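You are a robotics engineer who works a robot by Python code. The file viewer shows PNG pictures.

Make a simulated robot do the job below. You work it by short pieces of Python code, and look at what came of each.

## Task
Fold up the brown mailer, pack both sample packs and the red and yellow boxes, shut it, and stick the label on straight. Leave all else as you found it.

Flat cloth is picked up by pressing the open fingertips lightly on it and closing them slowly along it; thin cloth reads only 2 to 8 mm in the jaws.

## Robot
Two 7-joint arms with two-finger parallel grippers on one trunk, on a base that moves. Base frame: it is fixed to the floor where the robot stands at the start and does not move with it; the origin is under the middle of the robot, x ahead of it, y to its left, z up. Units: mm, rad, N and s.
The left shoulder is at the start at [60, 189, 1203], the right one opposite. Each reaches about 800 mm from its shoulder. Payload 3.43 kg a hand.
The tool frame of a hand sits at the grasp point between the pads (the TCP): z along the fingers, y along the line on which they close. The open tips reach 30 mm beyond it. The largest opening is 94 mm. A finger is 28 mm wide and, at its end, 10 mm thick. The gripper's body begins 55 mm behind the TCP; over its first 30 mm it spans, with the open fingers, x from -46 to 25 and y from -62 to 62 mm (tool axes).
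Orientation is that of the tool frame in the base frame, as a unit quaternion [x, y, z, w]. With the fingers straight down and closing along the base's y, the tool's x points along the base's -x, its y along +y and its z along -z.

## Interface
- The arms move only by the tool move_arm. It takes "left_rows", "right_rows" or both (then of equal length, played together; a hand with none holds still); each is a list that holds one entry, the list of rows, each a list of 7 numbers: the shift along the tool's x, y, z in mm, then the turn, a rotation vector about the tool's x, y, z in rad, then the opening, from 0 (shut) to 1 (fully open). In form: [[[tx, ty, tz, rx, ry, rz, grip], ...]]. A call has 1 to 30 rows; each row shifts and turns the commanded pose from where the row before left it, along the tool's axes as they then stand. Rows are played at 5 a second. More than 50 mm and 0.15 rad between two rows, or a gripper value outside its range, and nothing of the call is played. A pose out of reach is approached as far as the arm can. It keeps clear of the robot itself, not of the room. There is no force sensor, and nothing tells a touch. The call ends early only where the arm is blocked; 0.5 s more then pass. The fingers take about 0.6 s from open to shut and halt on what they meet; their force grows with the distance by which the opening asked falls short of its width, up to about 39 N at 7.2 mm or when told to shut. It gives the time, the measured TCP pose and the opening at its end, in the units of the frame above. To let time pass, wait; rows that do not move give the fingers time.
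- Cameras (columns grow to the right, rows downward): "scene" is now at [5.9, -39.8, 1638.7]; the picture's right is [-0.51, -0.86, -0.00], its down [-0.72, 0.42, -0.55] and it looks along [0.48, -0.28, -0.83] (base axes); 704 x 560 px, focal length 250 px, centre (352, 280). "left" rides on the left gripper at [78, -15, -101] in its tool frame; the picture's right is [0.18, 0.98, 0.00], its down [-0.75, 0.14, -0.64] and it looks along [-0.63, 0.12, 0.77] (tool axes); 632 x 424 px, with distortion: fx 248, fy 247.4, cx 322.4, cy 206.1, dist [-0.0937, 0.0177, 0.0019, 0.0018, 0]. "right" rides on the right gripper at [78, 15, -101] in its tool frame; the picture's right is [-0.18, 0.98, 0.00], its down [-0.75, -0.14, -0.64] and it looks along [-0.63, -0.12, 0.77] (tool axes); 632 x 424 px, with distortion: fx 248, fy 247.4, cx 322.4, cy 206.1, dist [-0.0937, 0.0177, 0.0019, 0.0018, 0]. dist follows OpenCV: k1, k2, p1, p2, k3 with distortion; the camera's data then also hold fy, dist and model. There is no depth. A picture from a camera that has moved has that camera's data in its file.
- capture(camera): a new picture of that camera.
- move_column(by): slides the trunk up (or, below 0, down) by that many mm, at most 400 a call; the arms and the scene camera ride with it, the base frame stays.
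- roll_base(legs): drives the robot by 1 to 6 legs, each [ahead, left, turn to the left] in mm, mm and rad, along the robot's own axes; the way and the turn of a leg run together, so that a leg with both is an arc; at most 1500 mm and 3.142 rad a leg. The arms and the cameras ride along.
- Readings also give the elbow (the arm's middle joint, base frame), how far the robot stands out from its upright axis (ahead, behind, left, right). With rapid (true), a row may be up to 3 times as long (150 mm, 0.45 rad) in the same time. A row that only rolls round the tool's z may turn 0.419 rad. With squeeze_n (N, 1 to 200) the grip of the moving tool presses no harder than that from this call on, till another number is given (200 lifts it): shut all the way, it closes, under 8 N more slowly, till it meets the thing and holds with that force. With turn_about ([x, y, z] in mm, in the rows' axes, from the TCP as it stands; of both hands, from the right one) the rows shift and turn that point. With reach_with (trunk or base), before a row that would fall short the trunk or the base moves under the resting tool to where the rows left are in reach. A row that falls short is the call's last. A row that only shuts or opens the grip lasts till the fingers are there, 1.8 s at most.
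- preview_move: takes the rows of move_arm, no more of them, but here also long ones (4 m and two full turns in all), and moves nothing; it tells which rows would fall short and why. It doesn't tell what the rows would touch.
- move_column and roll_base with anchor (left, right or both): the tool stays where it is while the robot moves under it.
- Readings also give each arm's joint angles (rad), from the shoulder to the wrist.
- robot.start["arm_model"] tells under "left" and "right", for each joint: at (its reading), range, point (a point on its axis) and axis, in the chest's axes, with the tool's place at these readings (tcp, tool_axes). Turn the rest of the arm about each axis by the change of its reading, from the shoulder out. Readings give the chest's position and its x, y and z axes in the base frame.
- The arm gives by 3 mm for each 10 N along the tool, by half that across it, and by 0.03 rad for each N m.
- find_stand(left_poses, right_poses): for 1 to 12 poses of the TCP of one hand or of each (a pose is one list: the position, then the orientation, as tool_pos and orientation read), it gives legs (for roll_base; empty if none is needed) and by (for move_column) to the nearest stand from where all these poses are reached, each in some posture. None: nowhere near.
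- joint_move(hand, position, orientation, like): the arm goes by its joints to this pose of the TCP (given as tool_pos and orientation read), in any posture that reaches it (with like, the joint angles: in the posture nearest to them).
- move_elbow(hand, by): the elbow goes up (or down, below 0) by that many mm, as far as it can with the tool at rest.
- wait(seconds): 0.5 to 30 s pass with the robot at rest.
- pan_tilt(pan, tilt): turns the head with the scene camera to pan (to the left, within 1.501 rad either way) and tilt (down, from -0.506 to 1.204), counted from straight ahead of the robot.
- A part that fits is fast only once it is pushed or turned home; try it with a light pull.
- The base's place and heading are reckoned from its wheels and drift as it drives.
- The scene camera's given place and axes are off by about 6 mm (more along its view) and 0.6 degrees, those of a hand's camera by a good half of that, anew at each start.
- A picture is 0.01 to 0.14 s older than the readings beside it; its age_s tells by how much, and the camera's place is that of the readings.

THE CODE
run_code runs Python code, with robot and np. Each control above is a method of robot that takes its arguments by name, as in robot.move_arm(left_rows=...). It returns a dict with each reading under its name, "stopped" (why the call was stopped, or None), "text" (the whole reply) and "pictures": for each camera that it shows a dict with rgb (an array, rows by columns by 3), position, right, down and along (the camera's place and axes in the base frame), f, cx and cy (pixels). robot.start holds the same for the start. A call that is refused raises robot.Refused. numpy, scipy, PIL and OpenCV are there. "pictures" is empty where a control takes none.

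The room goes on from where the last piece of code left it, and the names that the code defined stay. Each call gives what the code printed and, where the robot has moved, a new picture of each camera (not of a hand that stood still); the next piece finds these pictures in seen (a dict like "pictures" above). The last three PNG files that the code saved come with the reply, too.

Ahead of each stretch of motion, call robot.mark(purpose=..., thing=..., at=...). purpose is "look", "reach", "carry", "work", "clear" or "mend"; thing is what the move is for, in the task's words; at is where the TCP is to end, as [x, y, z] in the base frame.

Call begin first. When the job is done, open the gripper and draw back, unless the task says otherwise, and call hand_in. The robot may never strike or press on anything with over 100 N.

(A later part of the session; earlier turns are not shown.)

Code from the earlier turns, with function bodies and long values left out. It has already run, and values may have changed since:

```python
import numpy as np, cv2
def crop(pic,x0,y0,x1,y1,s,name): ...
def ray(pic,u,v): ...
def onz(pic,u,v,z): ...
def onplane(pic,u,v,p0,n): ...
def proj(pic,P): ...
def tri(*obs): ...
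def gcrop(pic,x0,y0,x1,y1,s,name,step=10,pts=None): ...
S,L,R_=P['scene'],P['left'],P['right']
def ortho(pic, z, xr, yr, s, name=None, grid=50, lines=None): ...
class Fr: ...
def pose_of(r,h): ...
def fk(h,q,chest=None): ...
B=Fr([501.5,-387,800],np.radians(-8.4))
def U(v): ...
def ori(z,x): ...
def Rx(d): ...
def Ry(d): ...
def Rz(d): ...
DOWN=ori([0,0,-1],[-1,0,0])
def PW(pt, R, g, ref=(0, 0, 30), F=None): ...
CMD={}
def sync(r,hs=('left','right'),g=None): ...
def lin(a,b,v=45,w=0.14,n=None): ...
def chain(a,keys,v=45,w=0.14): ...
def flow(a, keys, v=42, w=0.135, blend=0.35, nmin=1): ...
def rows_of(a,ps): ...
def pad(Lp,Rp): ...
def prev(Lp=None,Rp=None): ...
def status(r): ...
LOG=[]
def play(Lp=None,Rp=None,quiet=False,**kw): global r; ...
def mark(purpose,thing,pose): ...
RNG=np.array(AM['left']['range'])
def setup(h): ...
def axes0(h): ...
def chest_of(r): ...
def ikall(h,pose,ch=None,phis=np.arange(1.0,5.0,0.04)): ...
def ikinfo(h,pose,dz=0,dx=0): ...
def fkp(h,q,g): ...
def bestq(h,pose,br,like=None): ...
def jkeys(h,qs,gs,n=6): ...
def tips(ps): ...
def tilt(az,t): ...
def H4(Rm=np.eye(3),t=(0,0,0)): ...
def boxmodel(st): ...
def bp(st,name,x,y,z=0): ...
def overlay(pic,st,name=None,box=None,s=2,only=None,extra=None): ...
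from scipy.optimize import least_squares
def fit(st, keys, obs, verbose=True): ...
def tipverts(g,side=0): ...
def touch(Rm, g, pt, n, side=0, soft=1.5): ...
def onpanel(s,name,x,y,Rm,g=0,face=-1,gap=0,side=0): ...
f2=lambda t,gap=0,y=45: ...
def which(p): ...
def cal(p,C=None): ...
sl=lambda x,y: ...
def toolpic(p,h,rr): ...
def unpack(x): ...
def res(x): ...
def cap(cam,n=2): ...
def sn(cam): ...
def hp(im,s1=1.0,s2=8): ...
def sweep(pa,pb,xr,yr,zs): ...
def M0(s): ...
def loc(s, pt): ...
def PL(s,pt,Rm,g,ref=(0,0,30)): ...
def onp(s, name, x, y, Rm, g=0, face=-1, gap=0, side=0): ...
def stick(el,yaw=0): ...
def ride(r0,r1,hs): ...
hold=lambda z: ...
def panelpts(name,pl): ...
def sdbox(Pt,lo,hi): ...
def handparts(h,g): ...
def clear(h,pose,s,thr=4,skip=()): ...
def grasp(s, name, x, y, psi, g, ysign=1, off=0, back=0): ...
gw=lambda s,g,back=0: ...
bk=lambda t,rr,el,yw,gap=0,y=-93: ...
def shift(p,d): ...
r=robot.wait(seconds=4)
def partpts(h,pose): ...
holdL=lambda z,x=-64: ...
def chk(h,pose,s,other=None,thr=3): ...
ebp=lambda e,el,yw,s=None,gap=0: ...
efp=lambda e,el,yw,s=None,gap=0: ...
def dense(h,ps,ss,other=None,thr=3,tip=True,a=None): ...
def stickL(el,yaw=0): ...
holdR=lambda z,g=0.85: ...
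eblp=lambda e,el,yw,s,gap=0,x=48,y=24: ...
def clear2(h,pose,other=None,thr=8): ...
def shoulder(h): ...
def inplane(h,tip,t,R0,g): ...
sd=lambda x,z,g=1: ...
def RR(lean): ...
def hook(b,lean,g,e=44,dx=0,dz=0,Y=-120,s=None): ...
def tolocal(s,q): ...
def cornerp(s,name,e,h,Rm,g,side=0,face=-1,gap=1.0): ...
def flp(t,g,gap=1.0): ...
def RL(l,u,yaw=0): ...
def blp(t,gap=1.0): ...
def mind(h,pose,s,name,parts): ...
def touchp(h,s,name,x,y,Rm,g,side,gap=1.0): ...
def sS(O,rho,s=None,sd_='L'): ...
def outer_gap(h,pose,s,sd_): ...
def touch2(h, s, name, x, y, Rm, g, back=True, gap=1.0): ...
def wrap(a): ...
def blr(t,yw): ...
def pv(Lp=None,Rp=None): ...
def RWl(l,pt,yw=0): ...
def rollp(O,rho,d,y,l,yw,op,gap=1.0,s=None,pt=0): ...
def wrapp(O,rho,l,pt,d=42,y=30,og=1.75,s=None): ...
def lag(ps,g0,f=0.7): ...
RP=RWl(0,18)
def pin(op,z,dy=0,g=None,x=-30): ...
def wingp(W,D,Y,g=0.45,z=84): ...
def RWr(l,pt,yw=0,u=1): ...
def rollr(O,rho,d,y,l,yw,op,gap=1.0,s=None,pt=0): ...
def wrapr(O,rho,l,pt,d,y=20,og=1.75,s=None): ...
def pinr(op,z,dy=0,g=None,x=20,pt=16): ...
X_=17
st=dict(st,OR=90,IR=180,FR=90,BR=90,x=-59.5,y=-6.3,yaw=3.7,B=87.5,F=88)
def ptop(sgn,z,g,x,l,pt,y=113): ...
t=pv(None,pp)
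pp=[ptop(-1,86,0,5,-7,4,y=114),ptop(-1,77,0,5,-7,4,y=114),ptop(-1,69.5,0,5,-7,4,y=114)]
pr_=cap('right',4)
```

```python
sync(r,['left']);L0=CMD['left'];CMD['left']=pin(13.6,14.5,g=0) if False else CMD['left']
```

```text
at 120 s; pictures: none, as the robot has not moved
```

```python
CMD['left']=PL(dict(x=-62,y=-4.5,yaw=3.15),[-30,121.25-6.8,14.5],RP,0)
status(r)
```

```text
left tip [-95.9 107.2  17.8] err [ 2.4 -0.7  3.4] rot [-0.3  0.1 -0.4] w 12.9 q [-0.639, 0.431, 0.518, 2.229, 0.506, -0.344, 0.065]
right tip [ -46.3 -117.8   76.5] err [0.6 2.1 7. ] rot [-0.3 -0.3  0.1] w 0.0 q [-0.11, 0.494, 0.014, 2.421, -0.719, 0.211, 0.867]
t 120.4 chest z 1104.4 stopped None
at 120 s; pictures: none, as the robot has not moved
```

```python
L0=CMD['left'];R0=CMD['right']
Lp=[L0]+[shift(L0,(35*t,15*t,2.5)) for t in(0.25,0.7,1.0)]
Rp=[shift(R0,(0,-2,26)),shift(R0,(0,-22,50)),shift(R0,(0,-45,60)),shift(R0,(0,-55,62))]
st=dict(st,x=st['x']+35-1,y=st['y']+15+1)
Lq=[(Lp[-1][0],Lp[-1][1],0.33),pin(13.6,48,g=0.36,x=-26),ptop(1,80,0.36,-16,-2,16),ptop(1,92,0.30,-8,-7,14)]
dense('left',Lq[1:],st,Rp[-1],a=Lq[0],thr=2)
print(np.round([tolocal(st,t) for t in tips(Lp+Lq)],1))
t=pv(Lp+Lq+[ptop(1,69,0,-8,-7,14)],Rp);print(t)
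if 'every row' in t:
    mark('carry','mailer (fully onto the table)',Lp[-1])
    play(Lp,Rp)
    mark('work','top of the left side wall',ptop(1,75,0,-8,-7,14))
    play(Lq)
    pl_=cap('left',4);ps_=cap('scene',4);pr_=cap('right',3)
    overlay(pl_,st,'b.png',(0,0,632,424),1.7)
    overlay(pr_,st,'c.png',(0,0,632,424),1.7)
    overlay(ps_,st,'a.png',(270,220,520,440),4)
```

```text
[[-66.2 102.9  14.5]
 [-57.3 106.1  17. ]
 [-41.1 111.8  17. ]
 [-30.3 115.6  17. ]
 [-30.3 115.6  17. ]
 [-26.  114.4  48. ]
 [-16.  113.   80. ]
 [ -8.  113.   92. ]]
every row is in reach
left tip [-61.7 122.5  17.6] err [ 1.6 -0.5  0.6] rot [-0.2  0.  -0.2] w 12.9 q [-0.524, 0.487, 0.426, 2.203, 0.483, -0.29, -0.031]
right tip [ -45.5 -173.7  132.1] err [1.6 1.2 0.6] rot [-0.3 -0.1 -0. ] w 0.0 q [0.096, 0.34, -0.115, 2.489, -0.347, 0.372, 0.279]
t 122.0 chest z 1100.3 stopped None
left tip [-41.  122.9  91. ] err [-0.2  1.1 -1. ] rot [-0.3 -0.  -0.1] w 28.0 q [-0.555, 0.625, -0.229, 2.409, 2.225, -0.274, -1.782]
right tip [ -46.6 -174.5  133.3] err [0.5 0.3 1.8] rot [-0.3 -0.1 -0. ] w 0.0 q [0.096, 0.337, -0.113, 2.492, -0.349, 0.368, 0.283]
t 124.6 chest z 1100.3 stopped None
at 125 s; pictures: scene, right, left, b.png, c.png, a.png
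```

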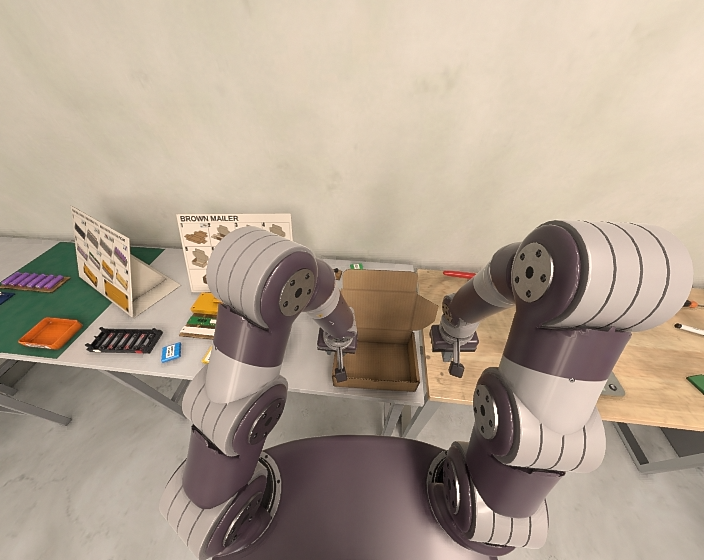

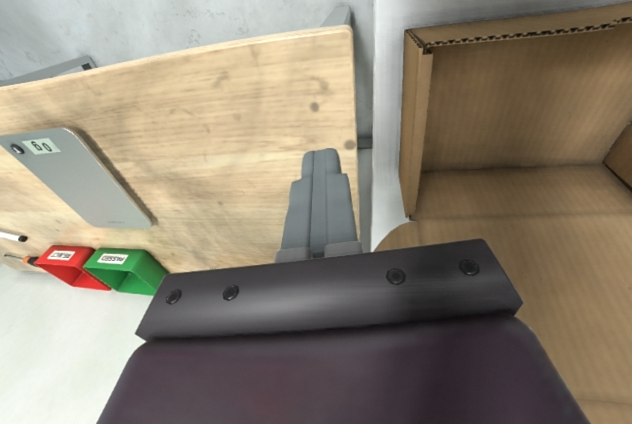

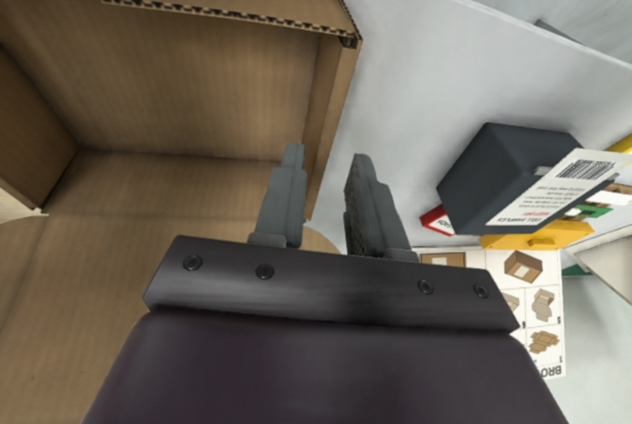

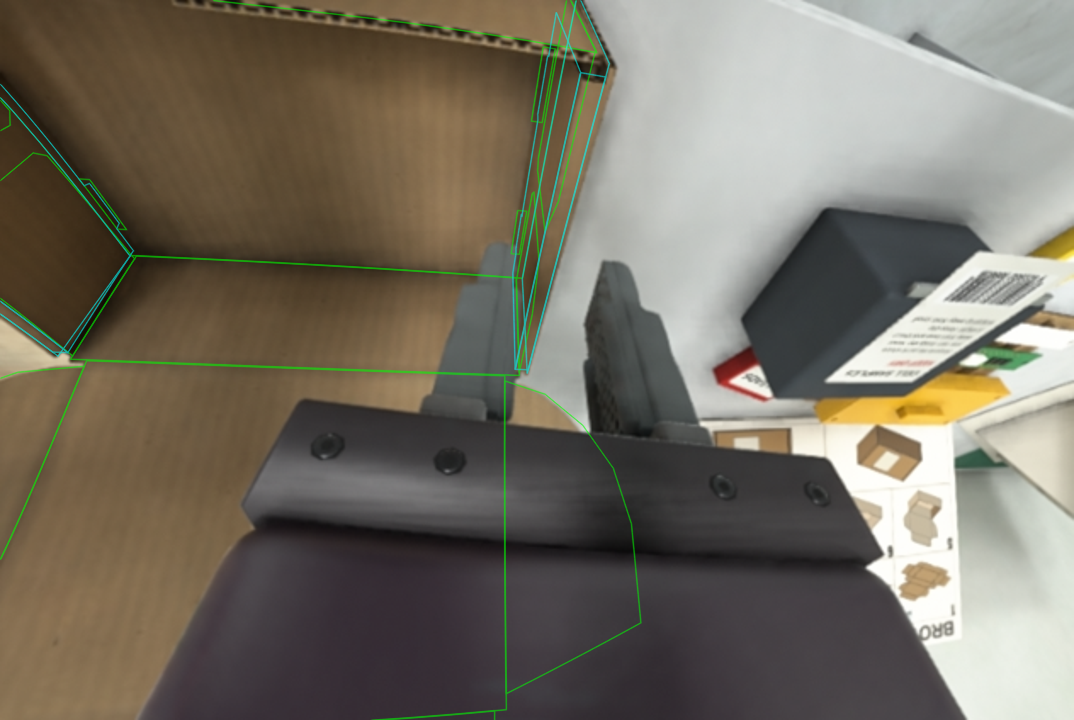

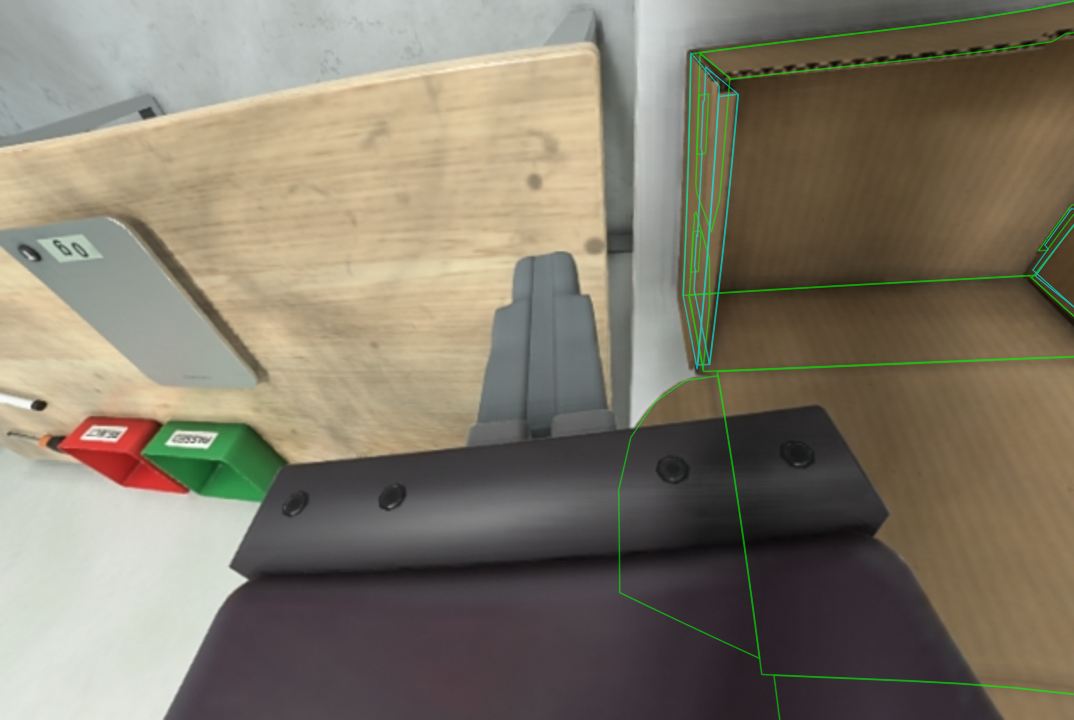

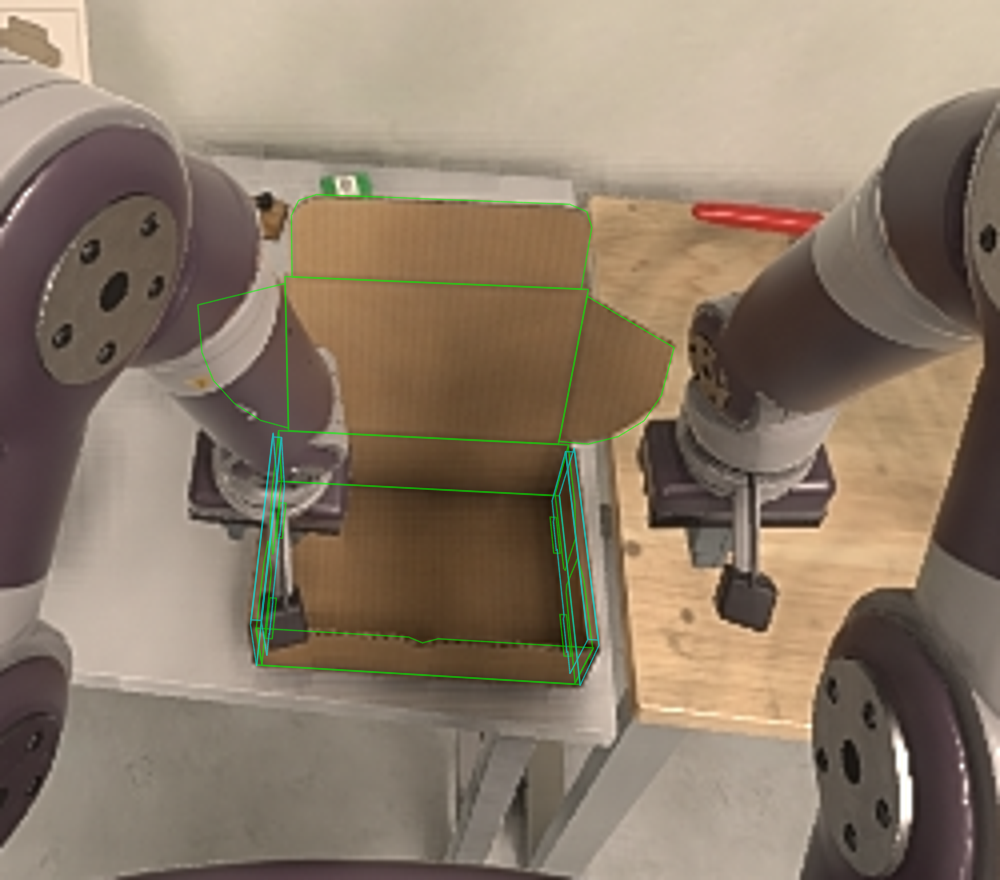

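```python
pp=[ptop(1,88,0,-8,-7,14,y=114.5),ptop(1,79,0,-8,-7,14,y=114.5),ptop(1,71,0,-8,-7,14,y=114.5)]
play(pp)
pl_=cap('left',4);ps_=cap('scene',6);pr_=cap('right',4)
gcrop(pl_,0,20,380,240,2.8,'b.png',20)
gcrop(pr_,540,80,632,220,7,'c.png',10)
gcrop(ps_,150,330,240,375,11,'a.png',10)
```

```text
left tip [-40.7 123.4  79.4] err [-0.2 -0.1  8.3] rot [ 0.1 -0.7 -0.3] w 0.0 q [-0.56, 0.66, -0.208, 2.402, 2.046, -0.257, -1.593]
right tip [ -46.9 -174.9  132.9] err [ 0.2 -0.1  1.4] rot [-0.2 -0.1 -0. ] w 0.0 q [0.096, 0.34, -0.112, 2.491, -0.353, 0.367, 0.286]
t 125.7 chest z 1101.4 stopped None
at 126 s; pictures: scene, left, b.png, c.png, a.png
```

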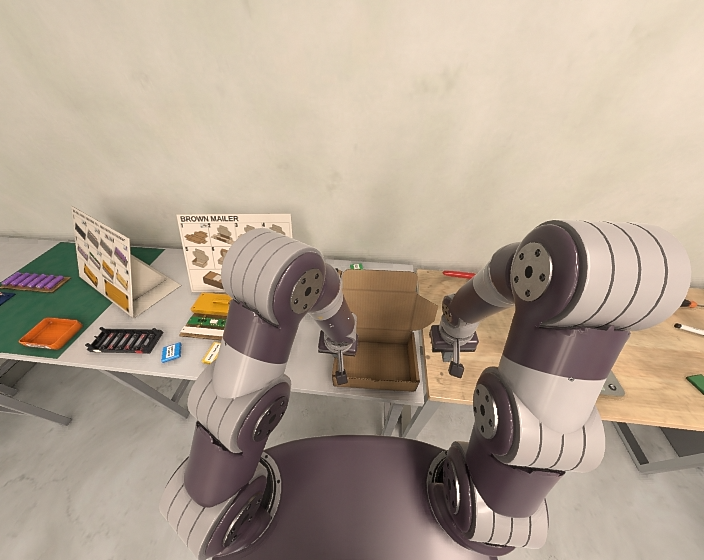

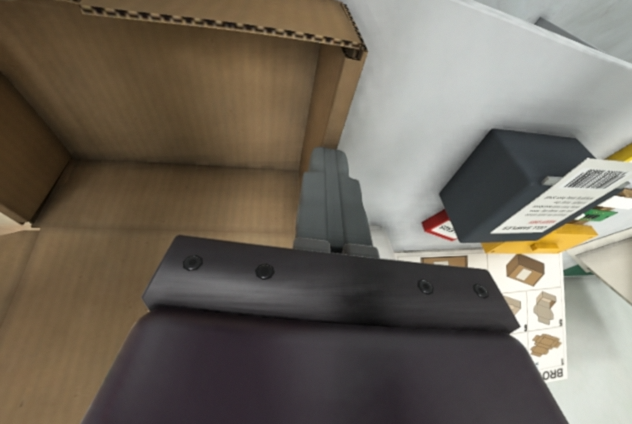

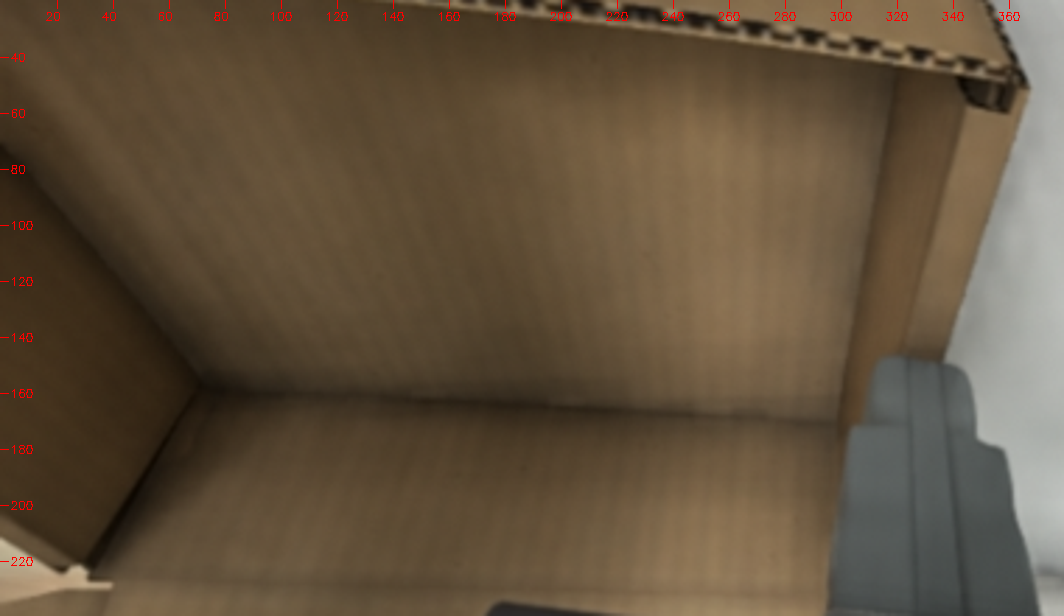

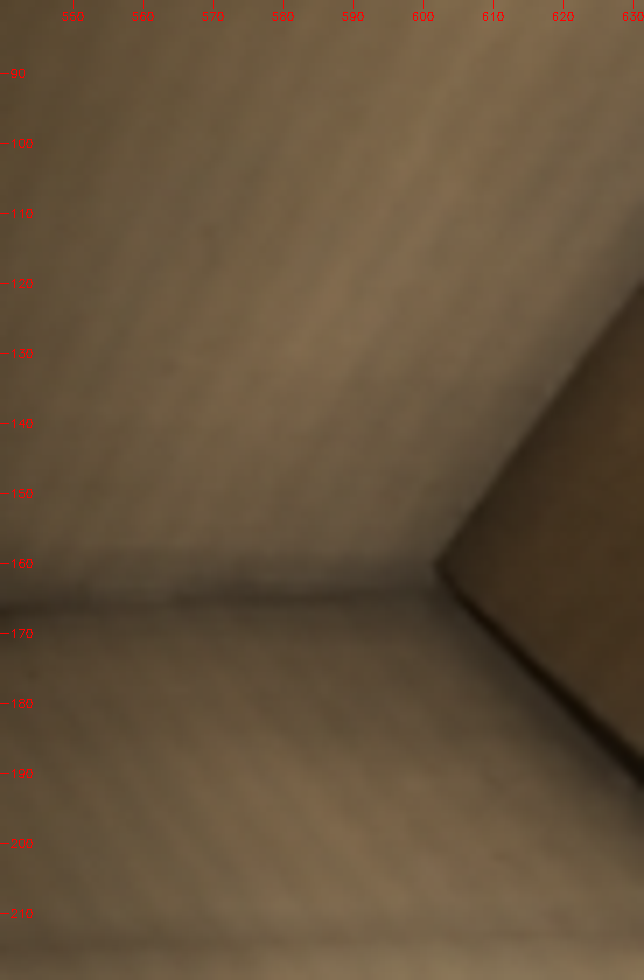

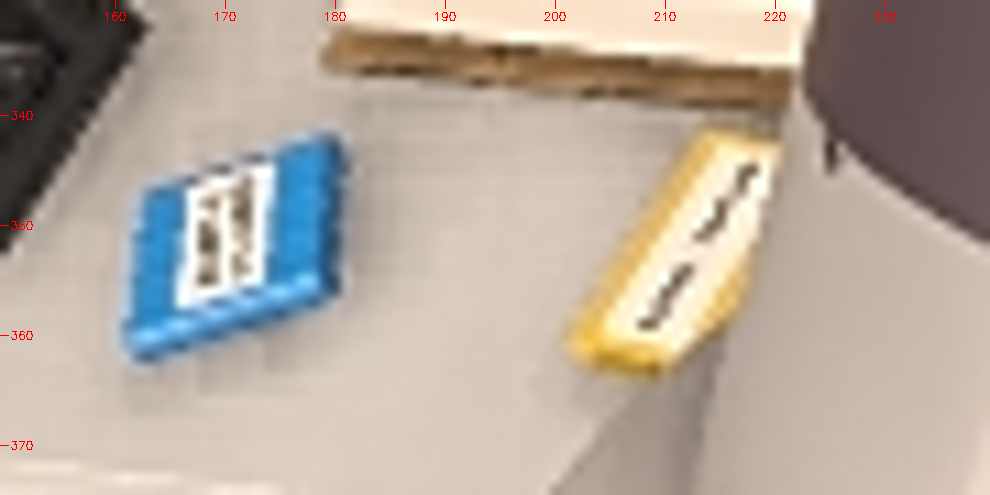

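```python
Lc=cal(dict(L,cam='left'));Sc=cal(dict(S,cam='scene'))
gcrop(Lc,0,0,632,260,1.7,'b.png',40)
ortho(B.pic(Sc),12,(-160,460),(40,760),1.5,'a.png',50)
ortho(B.pic(ps_),12,(-160,460),(40,760),1.5,'c.png',50)
```

```text
at 126 s; pictures: b.png, a.png, c.png
```

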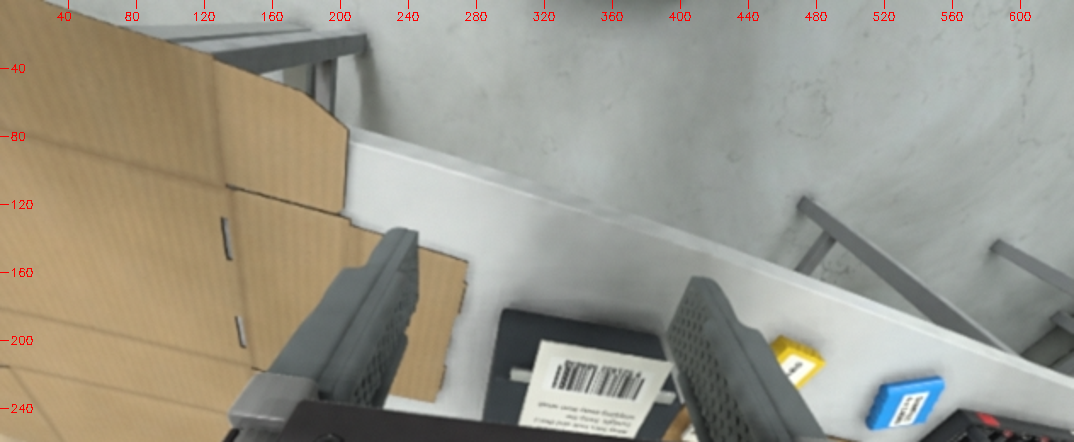

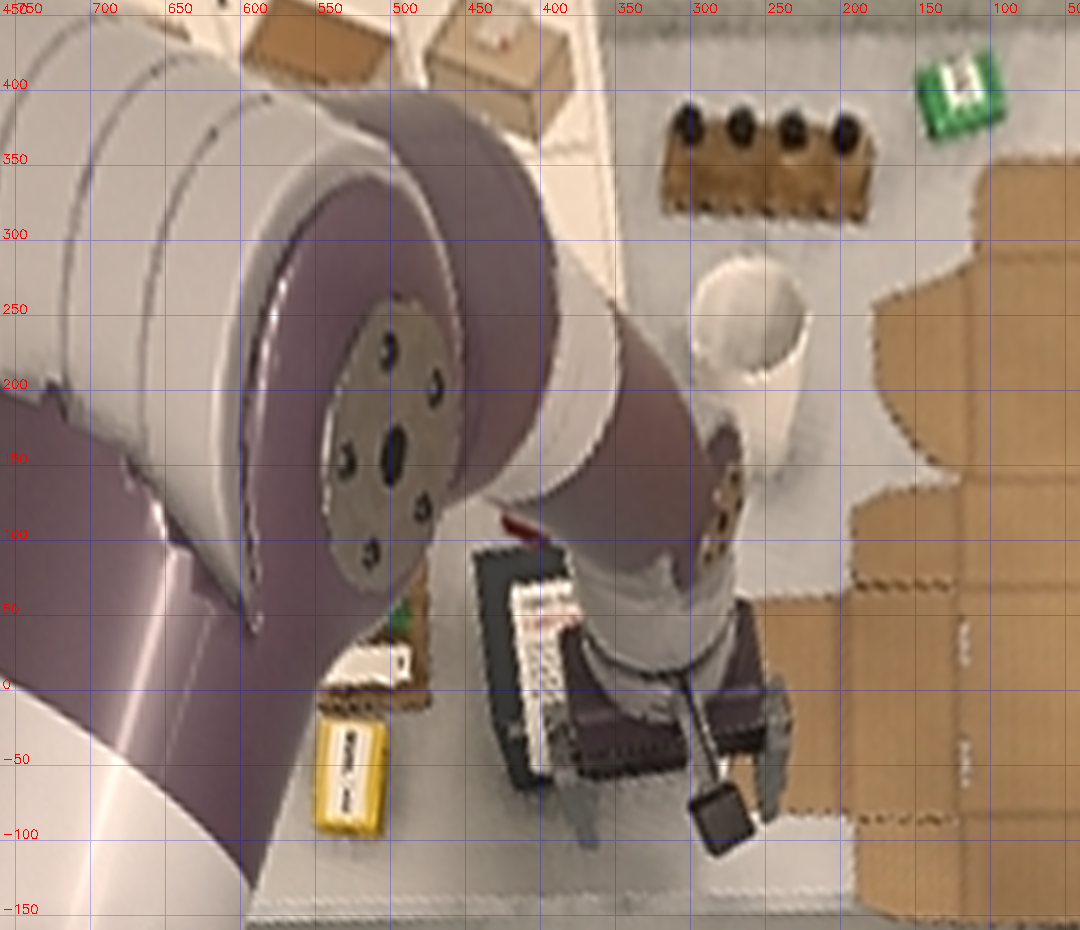

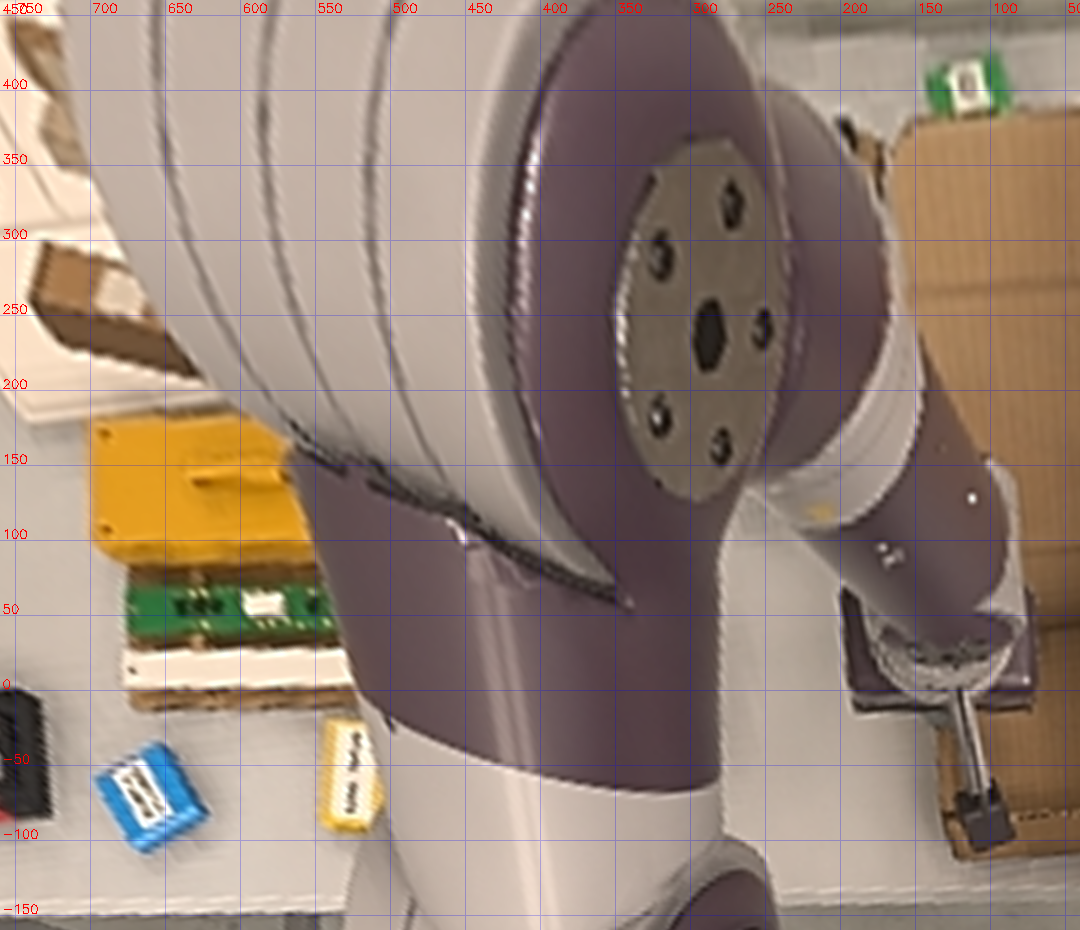

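```python
P=np.array([onz(B.pic(ps_),u,v,16) for u,v in((265.7,311.7),(273.1,303.3),(289.5,311.7),(283,318))]);print(np.round(P),P.mean(0))
print(np.degrees(np.arctan2(*(P[2]-P[1])[[1,0]])),np.linalg.norm(P[2]-P[1]),np.degrees(np.arctan2(*(P[1]-P[0])[[1,0]])),np.linalg.norm(P[1]-P[0]))
print(RNG,shoulder('left'),shoulder('right'))
def track(h,ps,q0=None,ch=None):
    q=np.array(r[h+'_joint angles']) if q0 is None else q0;out=[]
    for p in ps:
        o=ikall(h,p,ch,np.arange(1.0,5.0,0.02))
        if not o: out.append(None);continue
        w=np.array([1,.3,.3,.3,.3,1,.3]);q=min(o,key=lambda x:(w*(x[1]-q)**2).sum()+0.02/(x[0]+0.05))[1];out.append(q)
    return out
def showtrack(h,ps,**k):
    for p,q in zip(ps,track(h,ps,**k)): print(np.round(tips([p])[0]),'%.2f'%p[2],None if q is None else np.array2string(q,precision=2,suppress_small=True))
```

```text
[[116. 413.  16.]
 [157. 399.  16.]
 [127. 327.  16.]
 [ 97. 341.  16.]] [124.4 369.9  16. ]
-112.655437033577 78.73536631343387 -18.13910315367516 42.995157346936026
[[-2.3  2.3]
 [-0.3  2.7]
 [-0.5  1.7]
 [ 0.   2.6]
 [-2.9  2.9]
 [-2.   1. ]
 [-3.   3. ]] [-378.5  223.1  301.8] [-332.7 -151.8  301.9]
at 126 s; pictures: none, as the robot has not moved
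```

```python
def chest_at(cx,cy,hd,dz=0):
    c,A=chest_of(r);w=B.w([cx,cy,0]);return np.array([w[0]-3,w[1],c[2]+dz]),B.R@Rz(hd)
S2=(-340,120,-20)
bx,by,bh=r['robot x, y, heading'];bc=B.b([bx,by,800]);hd0=np.degrees(bh)+8.4;print(bc,hd0)
ch2=chest_at(*S2)
def best(h,p,ch):
    o=ikall(h,p,ch);
    for nm,sel in(('A',[x for x in o if x[1][5]>0]),('B',[x for x in o if x[1][5]<=0])):
        if sel: mg,q=max(sel,key=lambda x:x[0]);print('   ',nm,'%.2f'%mg,np.array2string(q,precision=2,suppress_small=True))
tests={'red':PW([124,370,4],Rz(70)@DOWN,.7),'yellow':PW([-58,526,4],Rz(-3)@DOWN,.7),'blue':PW([-71,660,4],Rz(33)@DOWN,.7),'green':PW([400,117,5],Rz(17)@Ry(-28)@DOWN,.7),
 'boxL':PL(st,[10,67,7],DOWN,.5),'boxR':PL(st,[10,-67,7],DOWN,.5),'boxG':PL(st,[36,0,8],Ry(-28)@DOWN,.5)}
for k,p in tests.items(): print(k);best('left',p,ch2)
def premove(p,S_):
    T=Rz(hd0-S_[2]);q=T@(B.b(p[0])-[S_[0],S_[1],0])+[bc[0],bc[1],0]
    return (B.w(q),B.R@T@B.R.T@p[1],p[2])
hov=PW([118,372,125],Rz(70)@DOWN,.8);hp=premove(hov,S2);print(tips([hp]))
k=[PW([-46,128,112],tilt(-16,13)@Rz(8)@DOWN,0.1),PW([-75,260,130],tilt(7,5)@Rz(45)@DOWN,0.5),hp]
way=flow(CMD['left'],k);print(len(way),pv(way));dense('left',way,st,CMD['right'],thr=10);showtrack('left',way)
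```

```text
[-412.1   27.3    0. ] 6.91030973265986
red
    A 0.66 [ 0.61  0.62  0.38  1.84 -0.    0.3   0.96]
yellow
    A 0.65 [ 1.33  0.38  0.66  1.91 -0.    0.18 -1.04]
blue
    A 0.54 [ 1.54  0.84  0.1   1.77 -0.    0.42 -0.62]
green
    A 0.35 [-0.01  1.25  0.15  0.8  -0.52  0.61  1.04]
    B 0.24 [-0.01  1.25  0.15  0.8   2.62 -0.61 -2.1 ]
boxL
    A 0.62 [-0.43  0.3   0.75  1.91 -0.    0.18  0.85]
boxR
    A 0.54 [-0.66  0.67  0.39  1.66 -0.    0.42  1.07]
boxG
    A 0.47 [-0.8   0.15  1.18  1.51 -1.34  0.47  2.48]
    B 0.72 [-0.8   0.44  0.71  1.85  1.48 -0.46 -0.3 ]
[[-117.8  459.3  125. ]]
14 left hand would fall short: row 2, 3, 4, 5, 6, 7, 8, 9, 10, 11, 12, 13, 14 (row 2: joint 5 at its end (1 is at the shoulder); short by 7.0 mm and 0.035 rad; another posture of the arm reaches the last pose; with reach_with the robot looks for a place from which the rows are in reach)
 row 0 {'FL/tip+': 7.0, 'FL/tip-': 7.0, 'OL/tip+': -1.0, 'OL/tip-': 2.0, 'SL/tip+': -1.0, 'SL/tip-': -1.0, 'IL/tip+': 4.0, 'IL/tip-': -1.0}
[-44. 126.  94.] 0.06 [-0.47  0.45  0.06  2.29  2.52 -0.17 -2.09]
[-47. 136. 111.] 0.12 [-0.39  0.3   0.21  2.23 -0.06  0.18  0.5 ]
[-53. 159. 116.] 0.19 [-0.31  0.24  0.25  2.23  0.    0.23  0.48]
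[-58. 185. 120.] 0.27 [-0.24  0.19  0.31  2.2   0.01  0.27  0.53]
[-64. 211. 123.] 0.35 [-0.16  0.16  0.33  2.19  0.01  0.32  0.58]
[-70. 237. 127.] 0.43 [-0.08  0.14  0.34  2.18  0.01  0.37  0.62]
[-76. 263. 129.] 0.50 [0.01 0.12 0.36 2.15 0.   0.41 0.66]
[-82. 291. 129.] 0.55 [0.1  0.14 0.34 2.16 0.01 0.43 0.69]
[-88. 319. 129.] 0.59 [0.2  0.17 0.31 2.16 0.01 0.44 0.72]
[-94. 347. 128.] 0.63 [0.29 0.16 0.36 2.1  0.01 0.47 0.75]
[-100.  375.  127.] 0.67 [0.38 0.17 0.38 2.05 0.01 0.5  0.8 ]
[-106.  403.  126.] 0.72 [0.46 0.2  0.38 2.   0.01 0.54 0.84]
[-112.  431.  126.] 0.76 [0.54 0.25 0.34 1.96 0.01 0.57 0.89]
[-118.  459.  125.] 0.80 [0.61 0.33 0.28 1.93 0.   0.6  0.95]
at 126 s; pictures: scene
```

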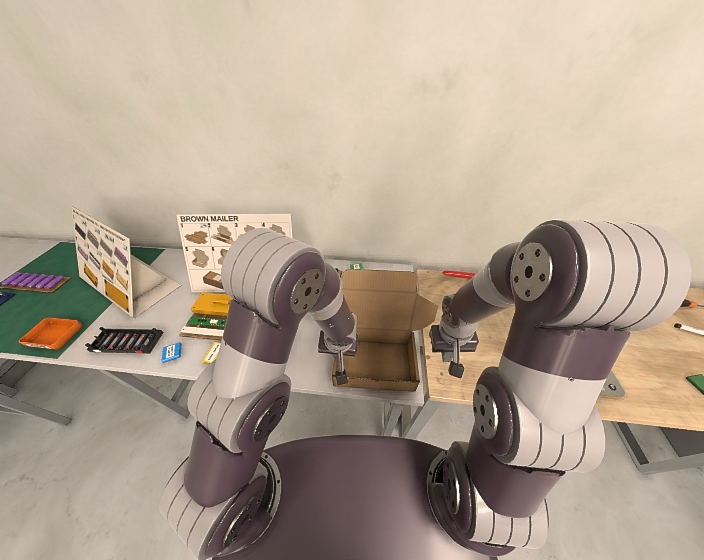

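```python
res=[]
for t1,t2,t3 in((22,24,14),(26,28,18),(28,22,10),(30,32,22)):
    k=[PW([-44,128,110],Rx(3)@tilt(-16,t1)@Rz(6)@DOWN,0.1),inplane('left',[-62,225,120],t2,Rz(34)@DOWN,0.4),inplane('left',[-92,350,126],t3,Rz(66)@DOWN,0.6),hp]
    w_=flow(CMD['left'],k,blend=0.3);t=pv(w_);print(t1,t2,t3,len(w_),t[:150]);res.append(w_)
showtrack('left',res[1])
```

```text
22 24 14 15 every row is in reach
26 28 18 15 every row is in reach
28 22 10 15 every row is in reach
30 32 22 16 every row is in reach
[-42. 125.  88.] 0.04 [-0.51  0.28  0.38  2.18  1.66 -0.16 -1.23]
[-44. 129. 104.] 0.09 [-0.46 -0.09  0.82  2.01  1.57 -0.09 -1.16]
[-47. 147. 112.] 0.16 [-0.38 -0.25  0.97  1.99  1.4  -0.05 -0.96]
[-52. 173. 115.] 0.24 [-0.3  -0.28  0.95  2.05  0.72 -0.06 -0.22]
[-57. 200. 117.] 0.32 [-0.21 -0.22  0.83  2.17  0.17 -0.12  0.37]
[-62. 227. 120.] 0.40 [-0.11 -0.12  0.68  2.28  0.01 -0.18  0.58]
[-69. 255. 121.] 0.45 [-0.01 -0.08  0.6   2.32 -0.04 -0.15  0.66]
[-76. 284. 123.] 0.49 [ 0.08 -0.06  0.55  2.33 -0.09 -0.09  0.75]
[-83. 313. 124.] 0.54 [ 0.18 -0.01  0.48  2.33 -0.27 -0.03  0.95]
[-90. 341. 125.] 0.59 [0.27 0.   0.47 2.29 0.07 0.06 0.66]
[-96. 367. 126.] 0.63 [0.35 0.05 0.44 2.23 0.03 0.15 0.73]
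[-101.  390.  125.] 0.67 [0.43 0.11 0.39 2.18 0.03 0.26 0.77]
[-107.  413.  125.] 0.71 [0.49 0.19 0.33 2.12 0.02 0.37 0.83]
[-112.  436.  125.] 0.76 [0.56 0.29 0.25 2.07 0.01 0.47 0.89]
[-118.  459.  125.] 0.80 [0.61 0.41 0.12 2.03 0.   0.58 0.95]
at 126 s; pictures: scene
```

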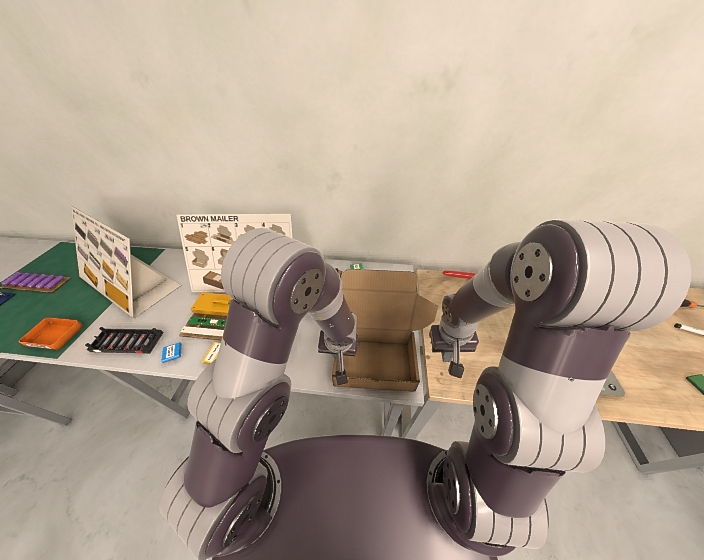

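```python
way=res[1];dense('left',way,st,CMD['right'],thr=10)
mark('reach','red box',hov)
play(way)
def leg_to(S_):
    bx,by,bh=r['robot x, y, heading'];w=B.w([S_[0],S_[1],0]);th=np.radians(S_[2]-8.4)-bh
    d=Rz(-np.degrees(bh))@[w[0]-bx,w[1]-by,0]
    A=np.array([[np.sin(th),-(1-np.cos(th))],[1-np.cos(th),np.sin(th)]])/th if abs(th)>1e-4 else np.eye(2)
    v=np.linalg.solve(A,d[:2]);return [float(v[0]),float(v[1]),float(th)]
lg=leg_to(S2);print(lg)
print([x for x in LOG if False][:1])
```

```text
row 0 {'FL/tip+': 6.0, 'FL/tip-': 5.0, 'OL/tip+': -2.0, 'OL/tip-': 2.0, 'SL/tip+': -2.0, 'SL/tip-': -2.0, 'IL/tip+': 3.0, 'IL/tip-': -2.0}
left tip [-115.5  460.2  123.8] err [ 2.3  0.9 -1.2] rot [ 0.1  0.1 -0.3] w 74.6 q [0.616, 0.51, -0.073, 2.133, -0.007, 0.574, 0.955]
right tip [ -46.9 -172.9  132.2] err [0.2 2.  0.7] rot [-0.3 -0.1 -0. ] w 0.0 q [0.096, 0.367, -0.166, 2.519, -0.351, 0.367, 0.284]
t 130.3 chest z 1101.0 stopped None
[61.73314986480176, 101.27798517847565, -0.46967350756638954]
[]
at 130 s; pictures: scene, left
```

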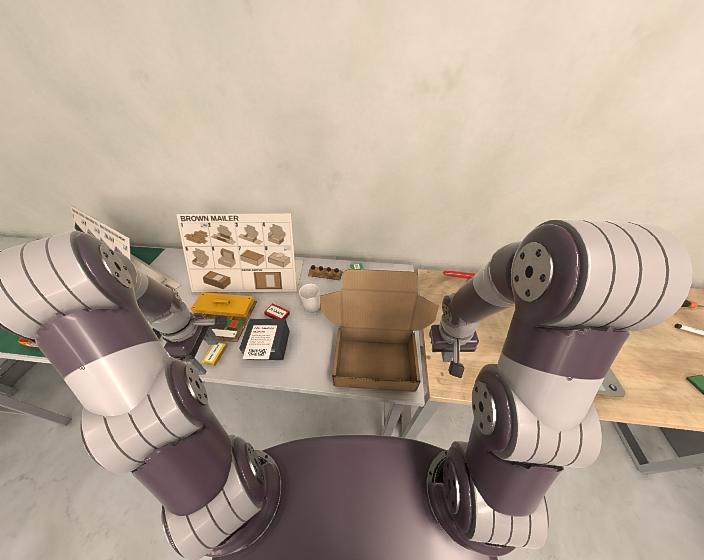

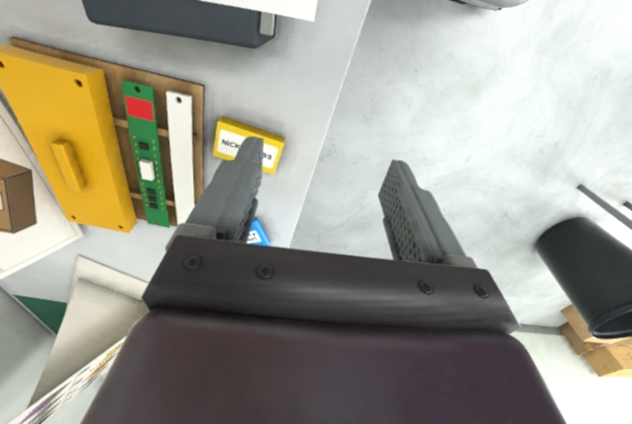

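```python
Sx=cap('scene',8);Lx=cap('left',4);Rx_=cap('right',3)
r=robot.roll_base(legs=[lg]);print(r['text'])
bx,by,bh=r['robot x, y, heading'];print(B.b([bx,by,800]),np.degrees(bh)+8.4)
```

```text
time: 132.2
left_tool_pos: [672.7, -38.7, 955.1]
left_orientation: [-0.508, 0.861, -0.001, 0.002]
left_width: 74.6
left_joint angles: [0.62, 0.506, -0.072, 2.136, 0.0, 0.569, 0.946]
left_elbow: [497.5, -60.5, 1369.6]
right_tool_pos: [361.2, -591.7, 962.4]
right_orientation: [0.273, 0.959, -0.071, 0.017]
right_width: 0.0
right_joint angles: [0.096, 0.365, -0.166, 2.52, -0.353, 0.367, 0.284]
right_elbow: [242.6, -481.6, 1396.1]
trunk travel left (down, up): [-673.0, 317.0]
robot x, y, heading: [181.5, -219.7, -0.499]
stands out: [401.0, 247.0, 445.0, 283.0]
chest position: [181.5, -219.1, 1100.3]
chest axes: [[0.878, -0.4786, -0.0004], [0.4786, 0.878, 0.0003], [0.0002, -0.0005, 1.0]]
head pan, tilt: [-0.002, 0.799]
[-341.   118.8    0. ] -20.19059397702808
at 132 s; pictures: scene, right, left
```

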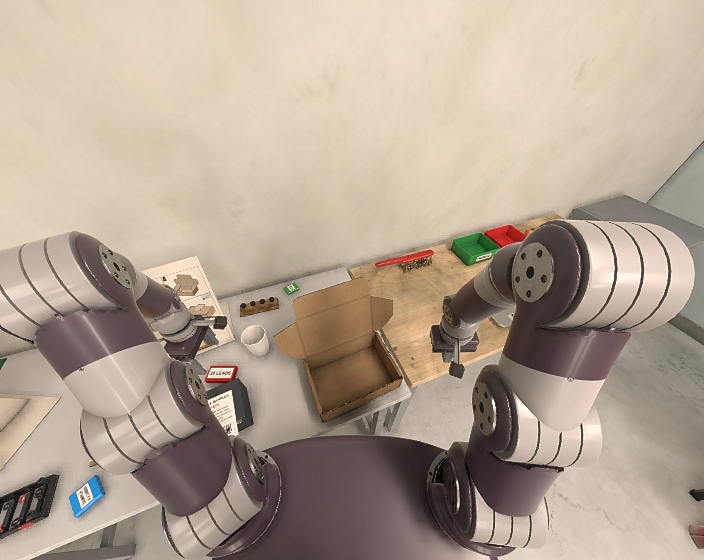

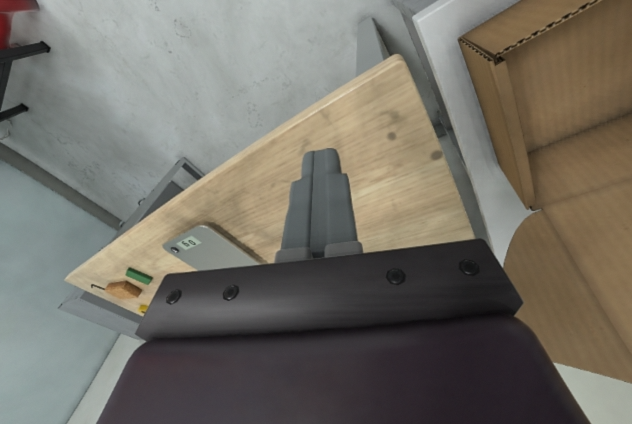

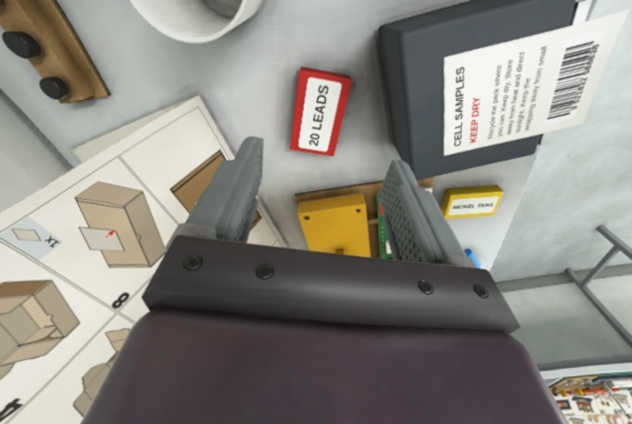

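```python
sync(r)
Sy=cap('scene',8);Ly=cap('left',4);Ry_=cap('right',3)
overlay(Sy,st,'a.png',(190,250,430,440),4.3)
overlay(Ry_,st,'c.png',(380,0,632,424),2.2)
gcrop(Ly,270,50,390,170,8,'b.png',10)
```

```text
at 132 s; pictures: a.png, c.png, b.png
```

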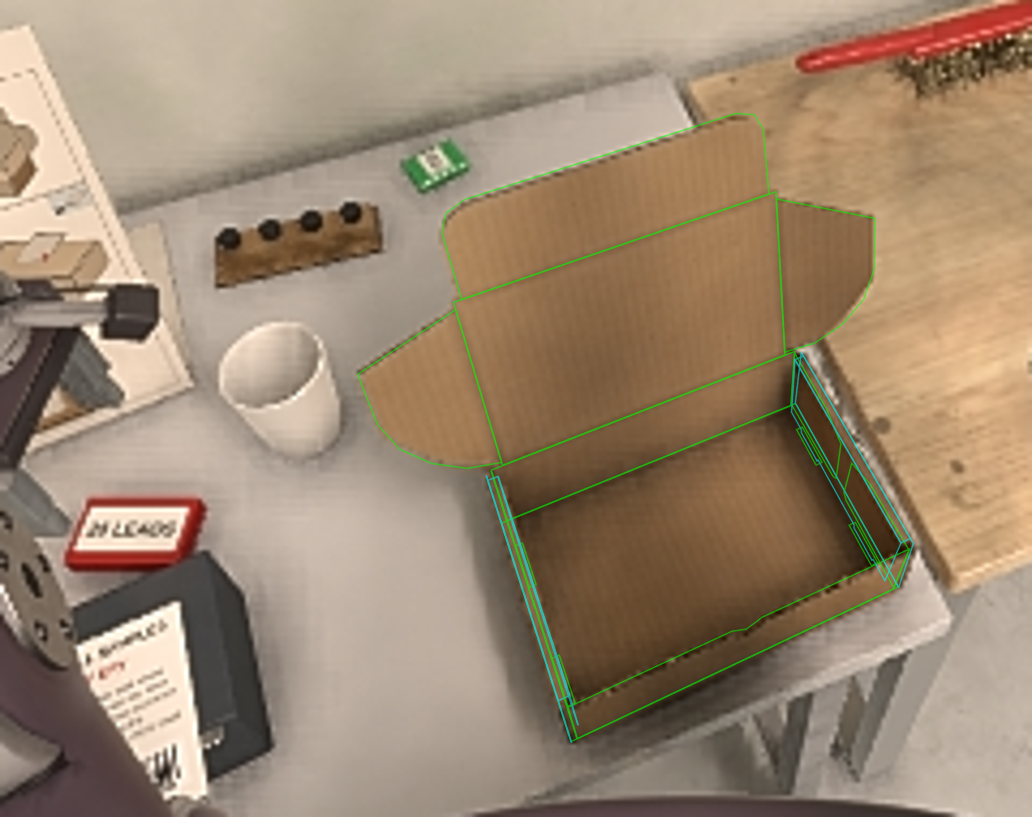

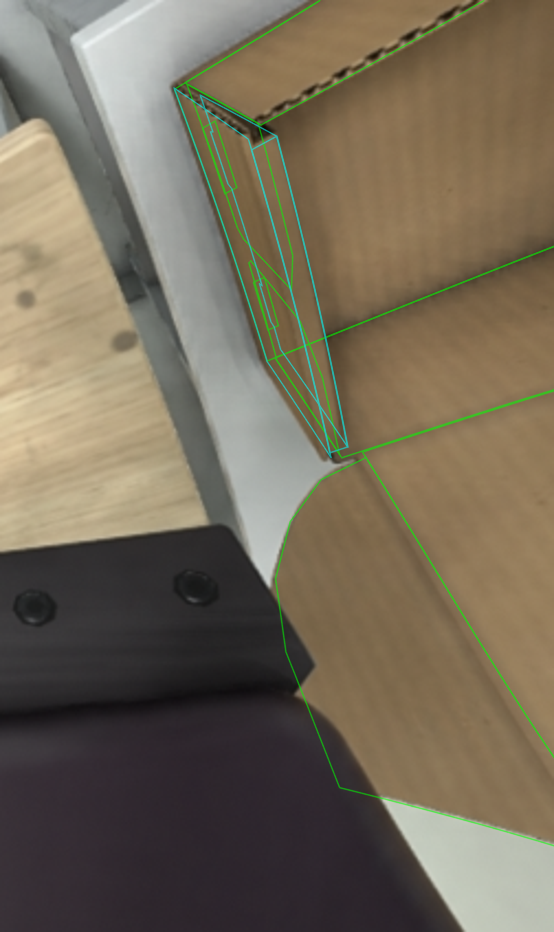

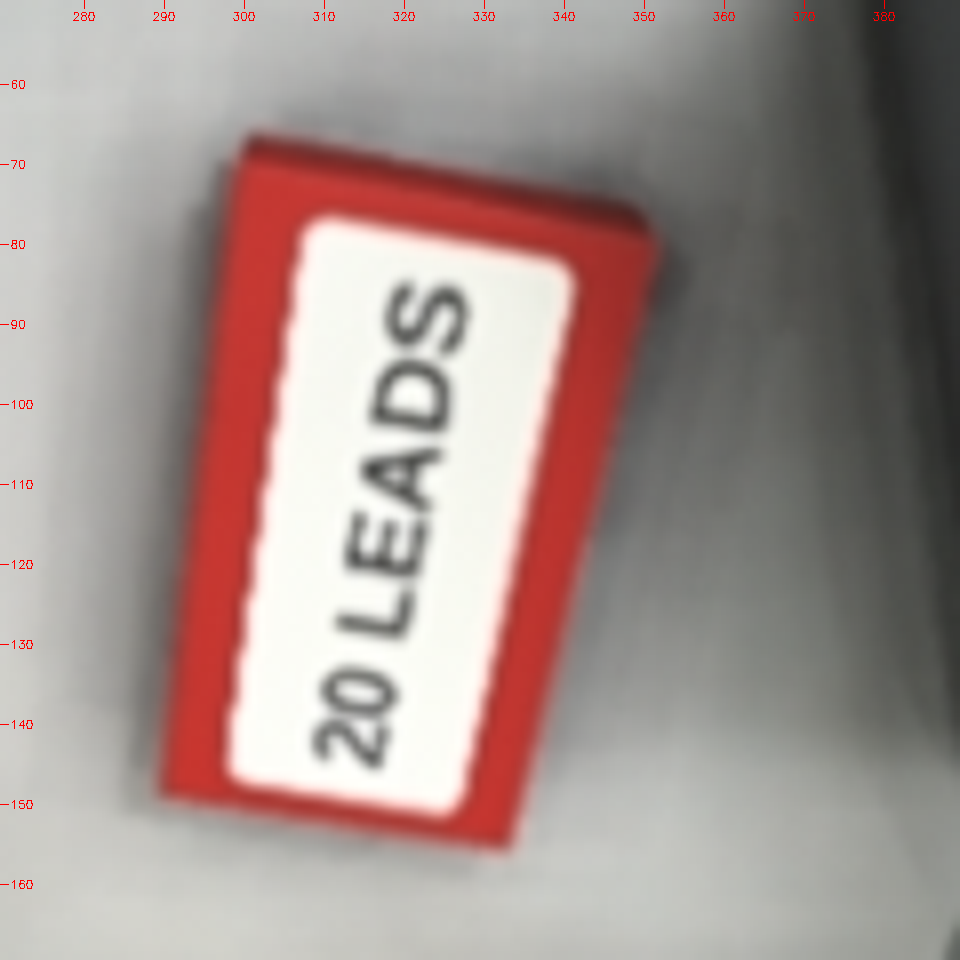

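```python
def cub(x,sx,sy,sz): return Rz(x[2])@np.array([sx*x[3]/2,sy*x[4]/2,0])+[x[0],x[1],sz*x[5]]
def fitcub(x0,obs,fix=()):
    x0=np.array(x0,float);fr=[i for i in range(6) if i not in fix]
    def f(z):
        x=x0.copy();x[fr]=z
        return np.concatenate([proj(B.pic(p),cub(x,*c))[0]-uv for p,c,uv in obs])
    o=least_squares(f,x0[fr]);x=x0.copy();x[fr]=o.x;print(np.round(x,1),'res',np.round(o.fun,1));return x
def drawcub(pic,x,name,box,s):
    E=[[cub(x,a,b,z) for a,b in((1,1),(1,-1),(-1,-1),(-1,1))] for z in(0,1)]
    overlay(pic,None,name,box,s,extra=E)
red=fitcub([124,370,67,78,43,16],[(Ly,(-1,-1,1),(299,70)),(Ly,(-1,1,1),(352.3,79)),(Ly,(1,1,1),(333.5,156)),(Ly,(1,-1,1),(289.3,149)),(Ly,(-1,-1,0),(300.5,66)),(Ly,(-1,1,0),(349,74.5))])
drawcub(Sy,red,'a.png',(195,350,255,395),12)
gcrop(Ly,430,170,520,230,10,'b.png',10)
gcrop(Lx,200,100,300,190,9,'c.png',10)
```

```text
[125.5 375.   70.1  77.6  46.7  19.9] res [-0.1 -0.3 -0.7  0.5  0.1 -0.1  0.4  0.1 -0.1 -0.5  0.5  0.2]
at 132 s; pictures: a.png, b.png, c.png
```

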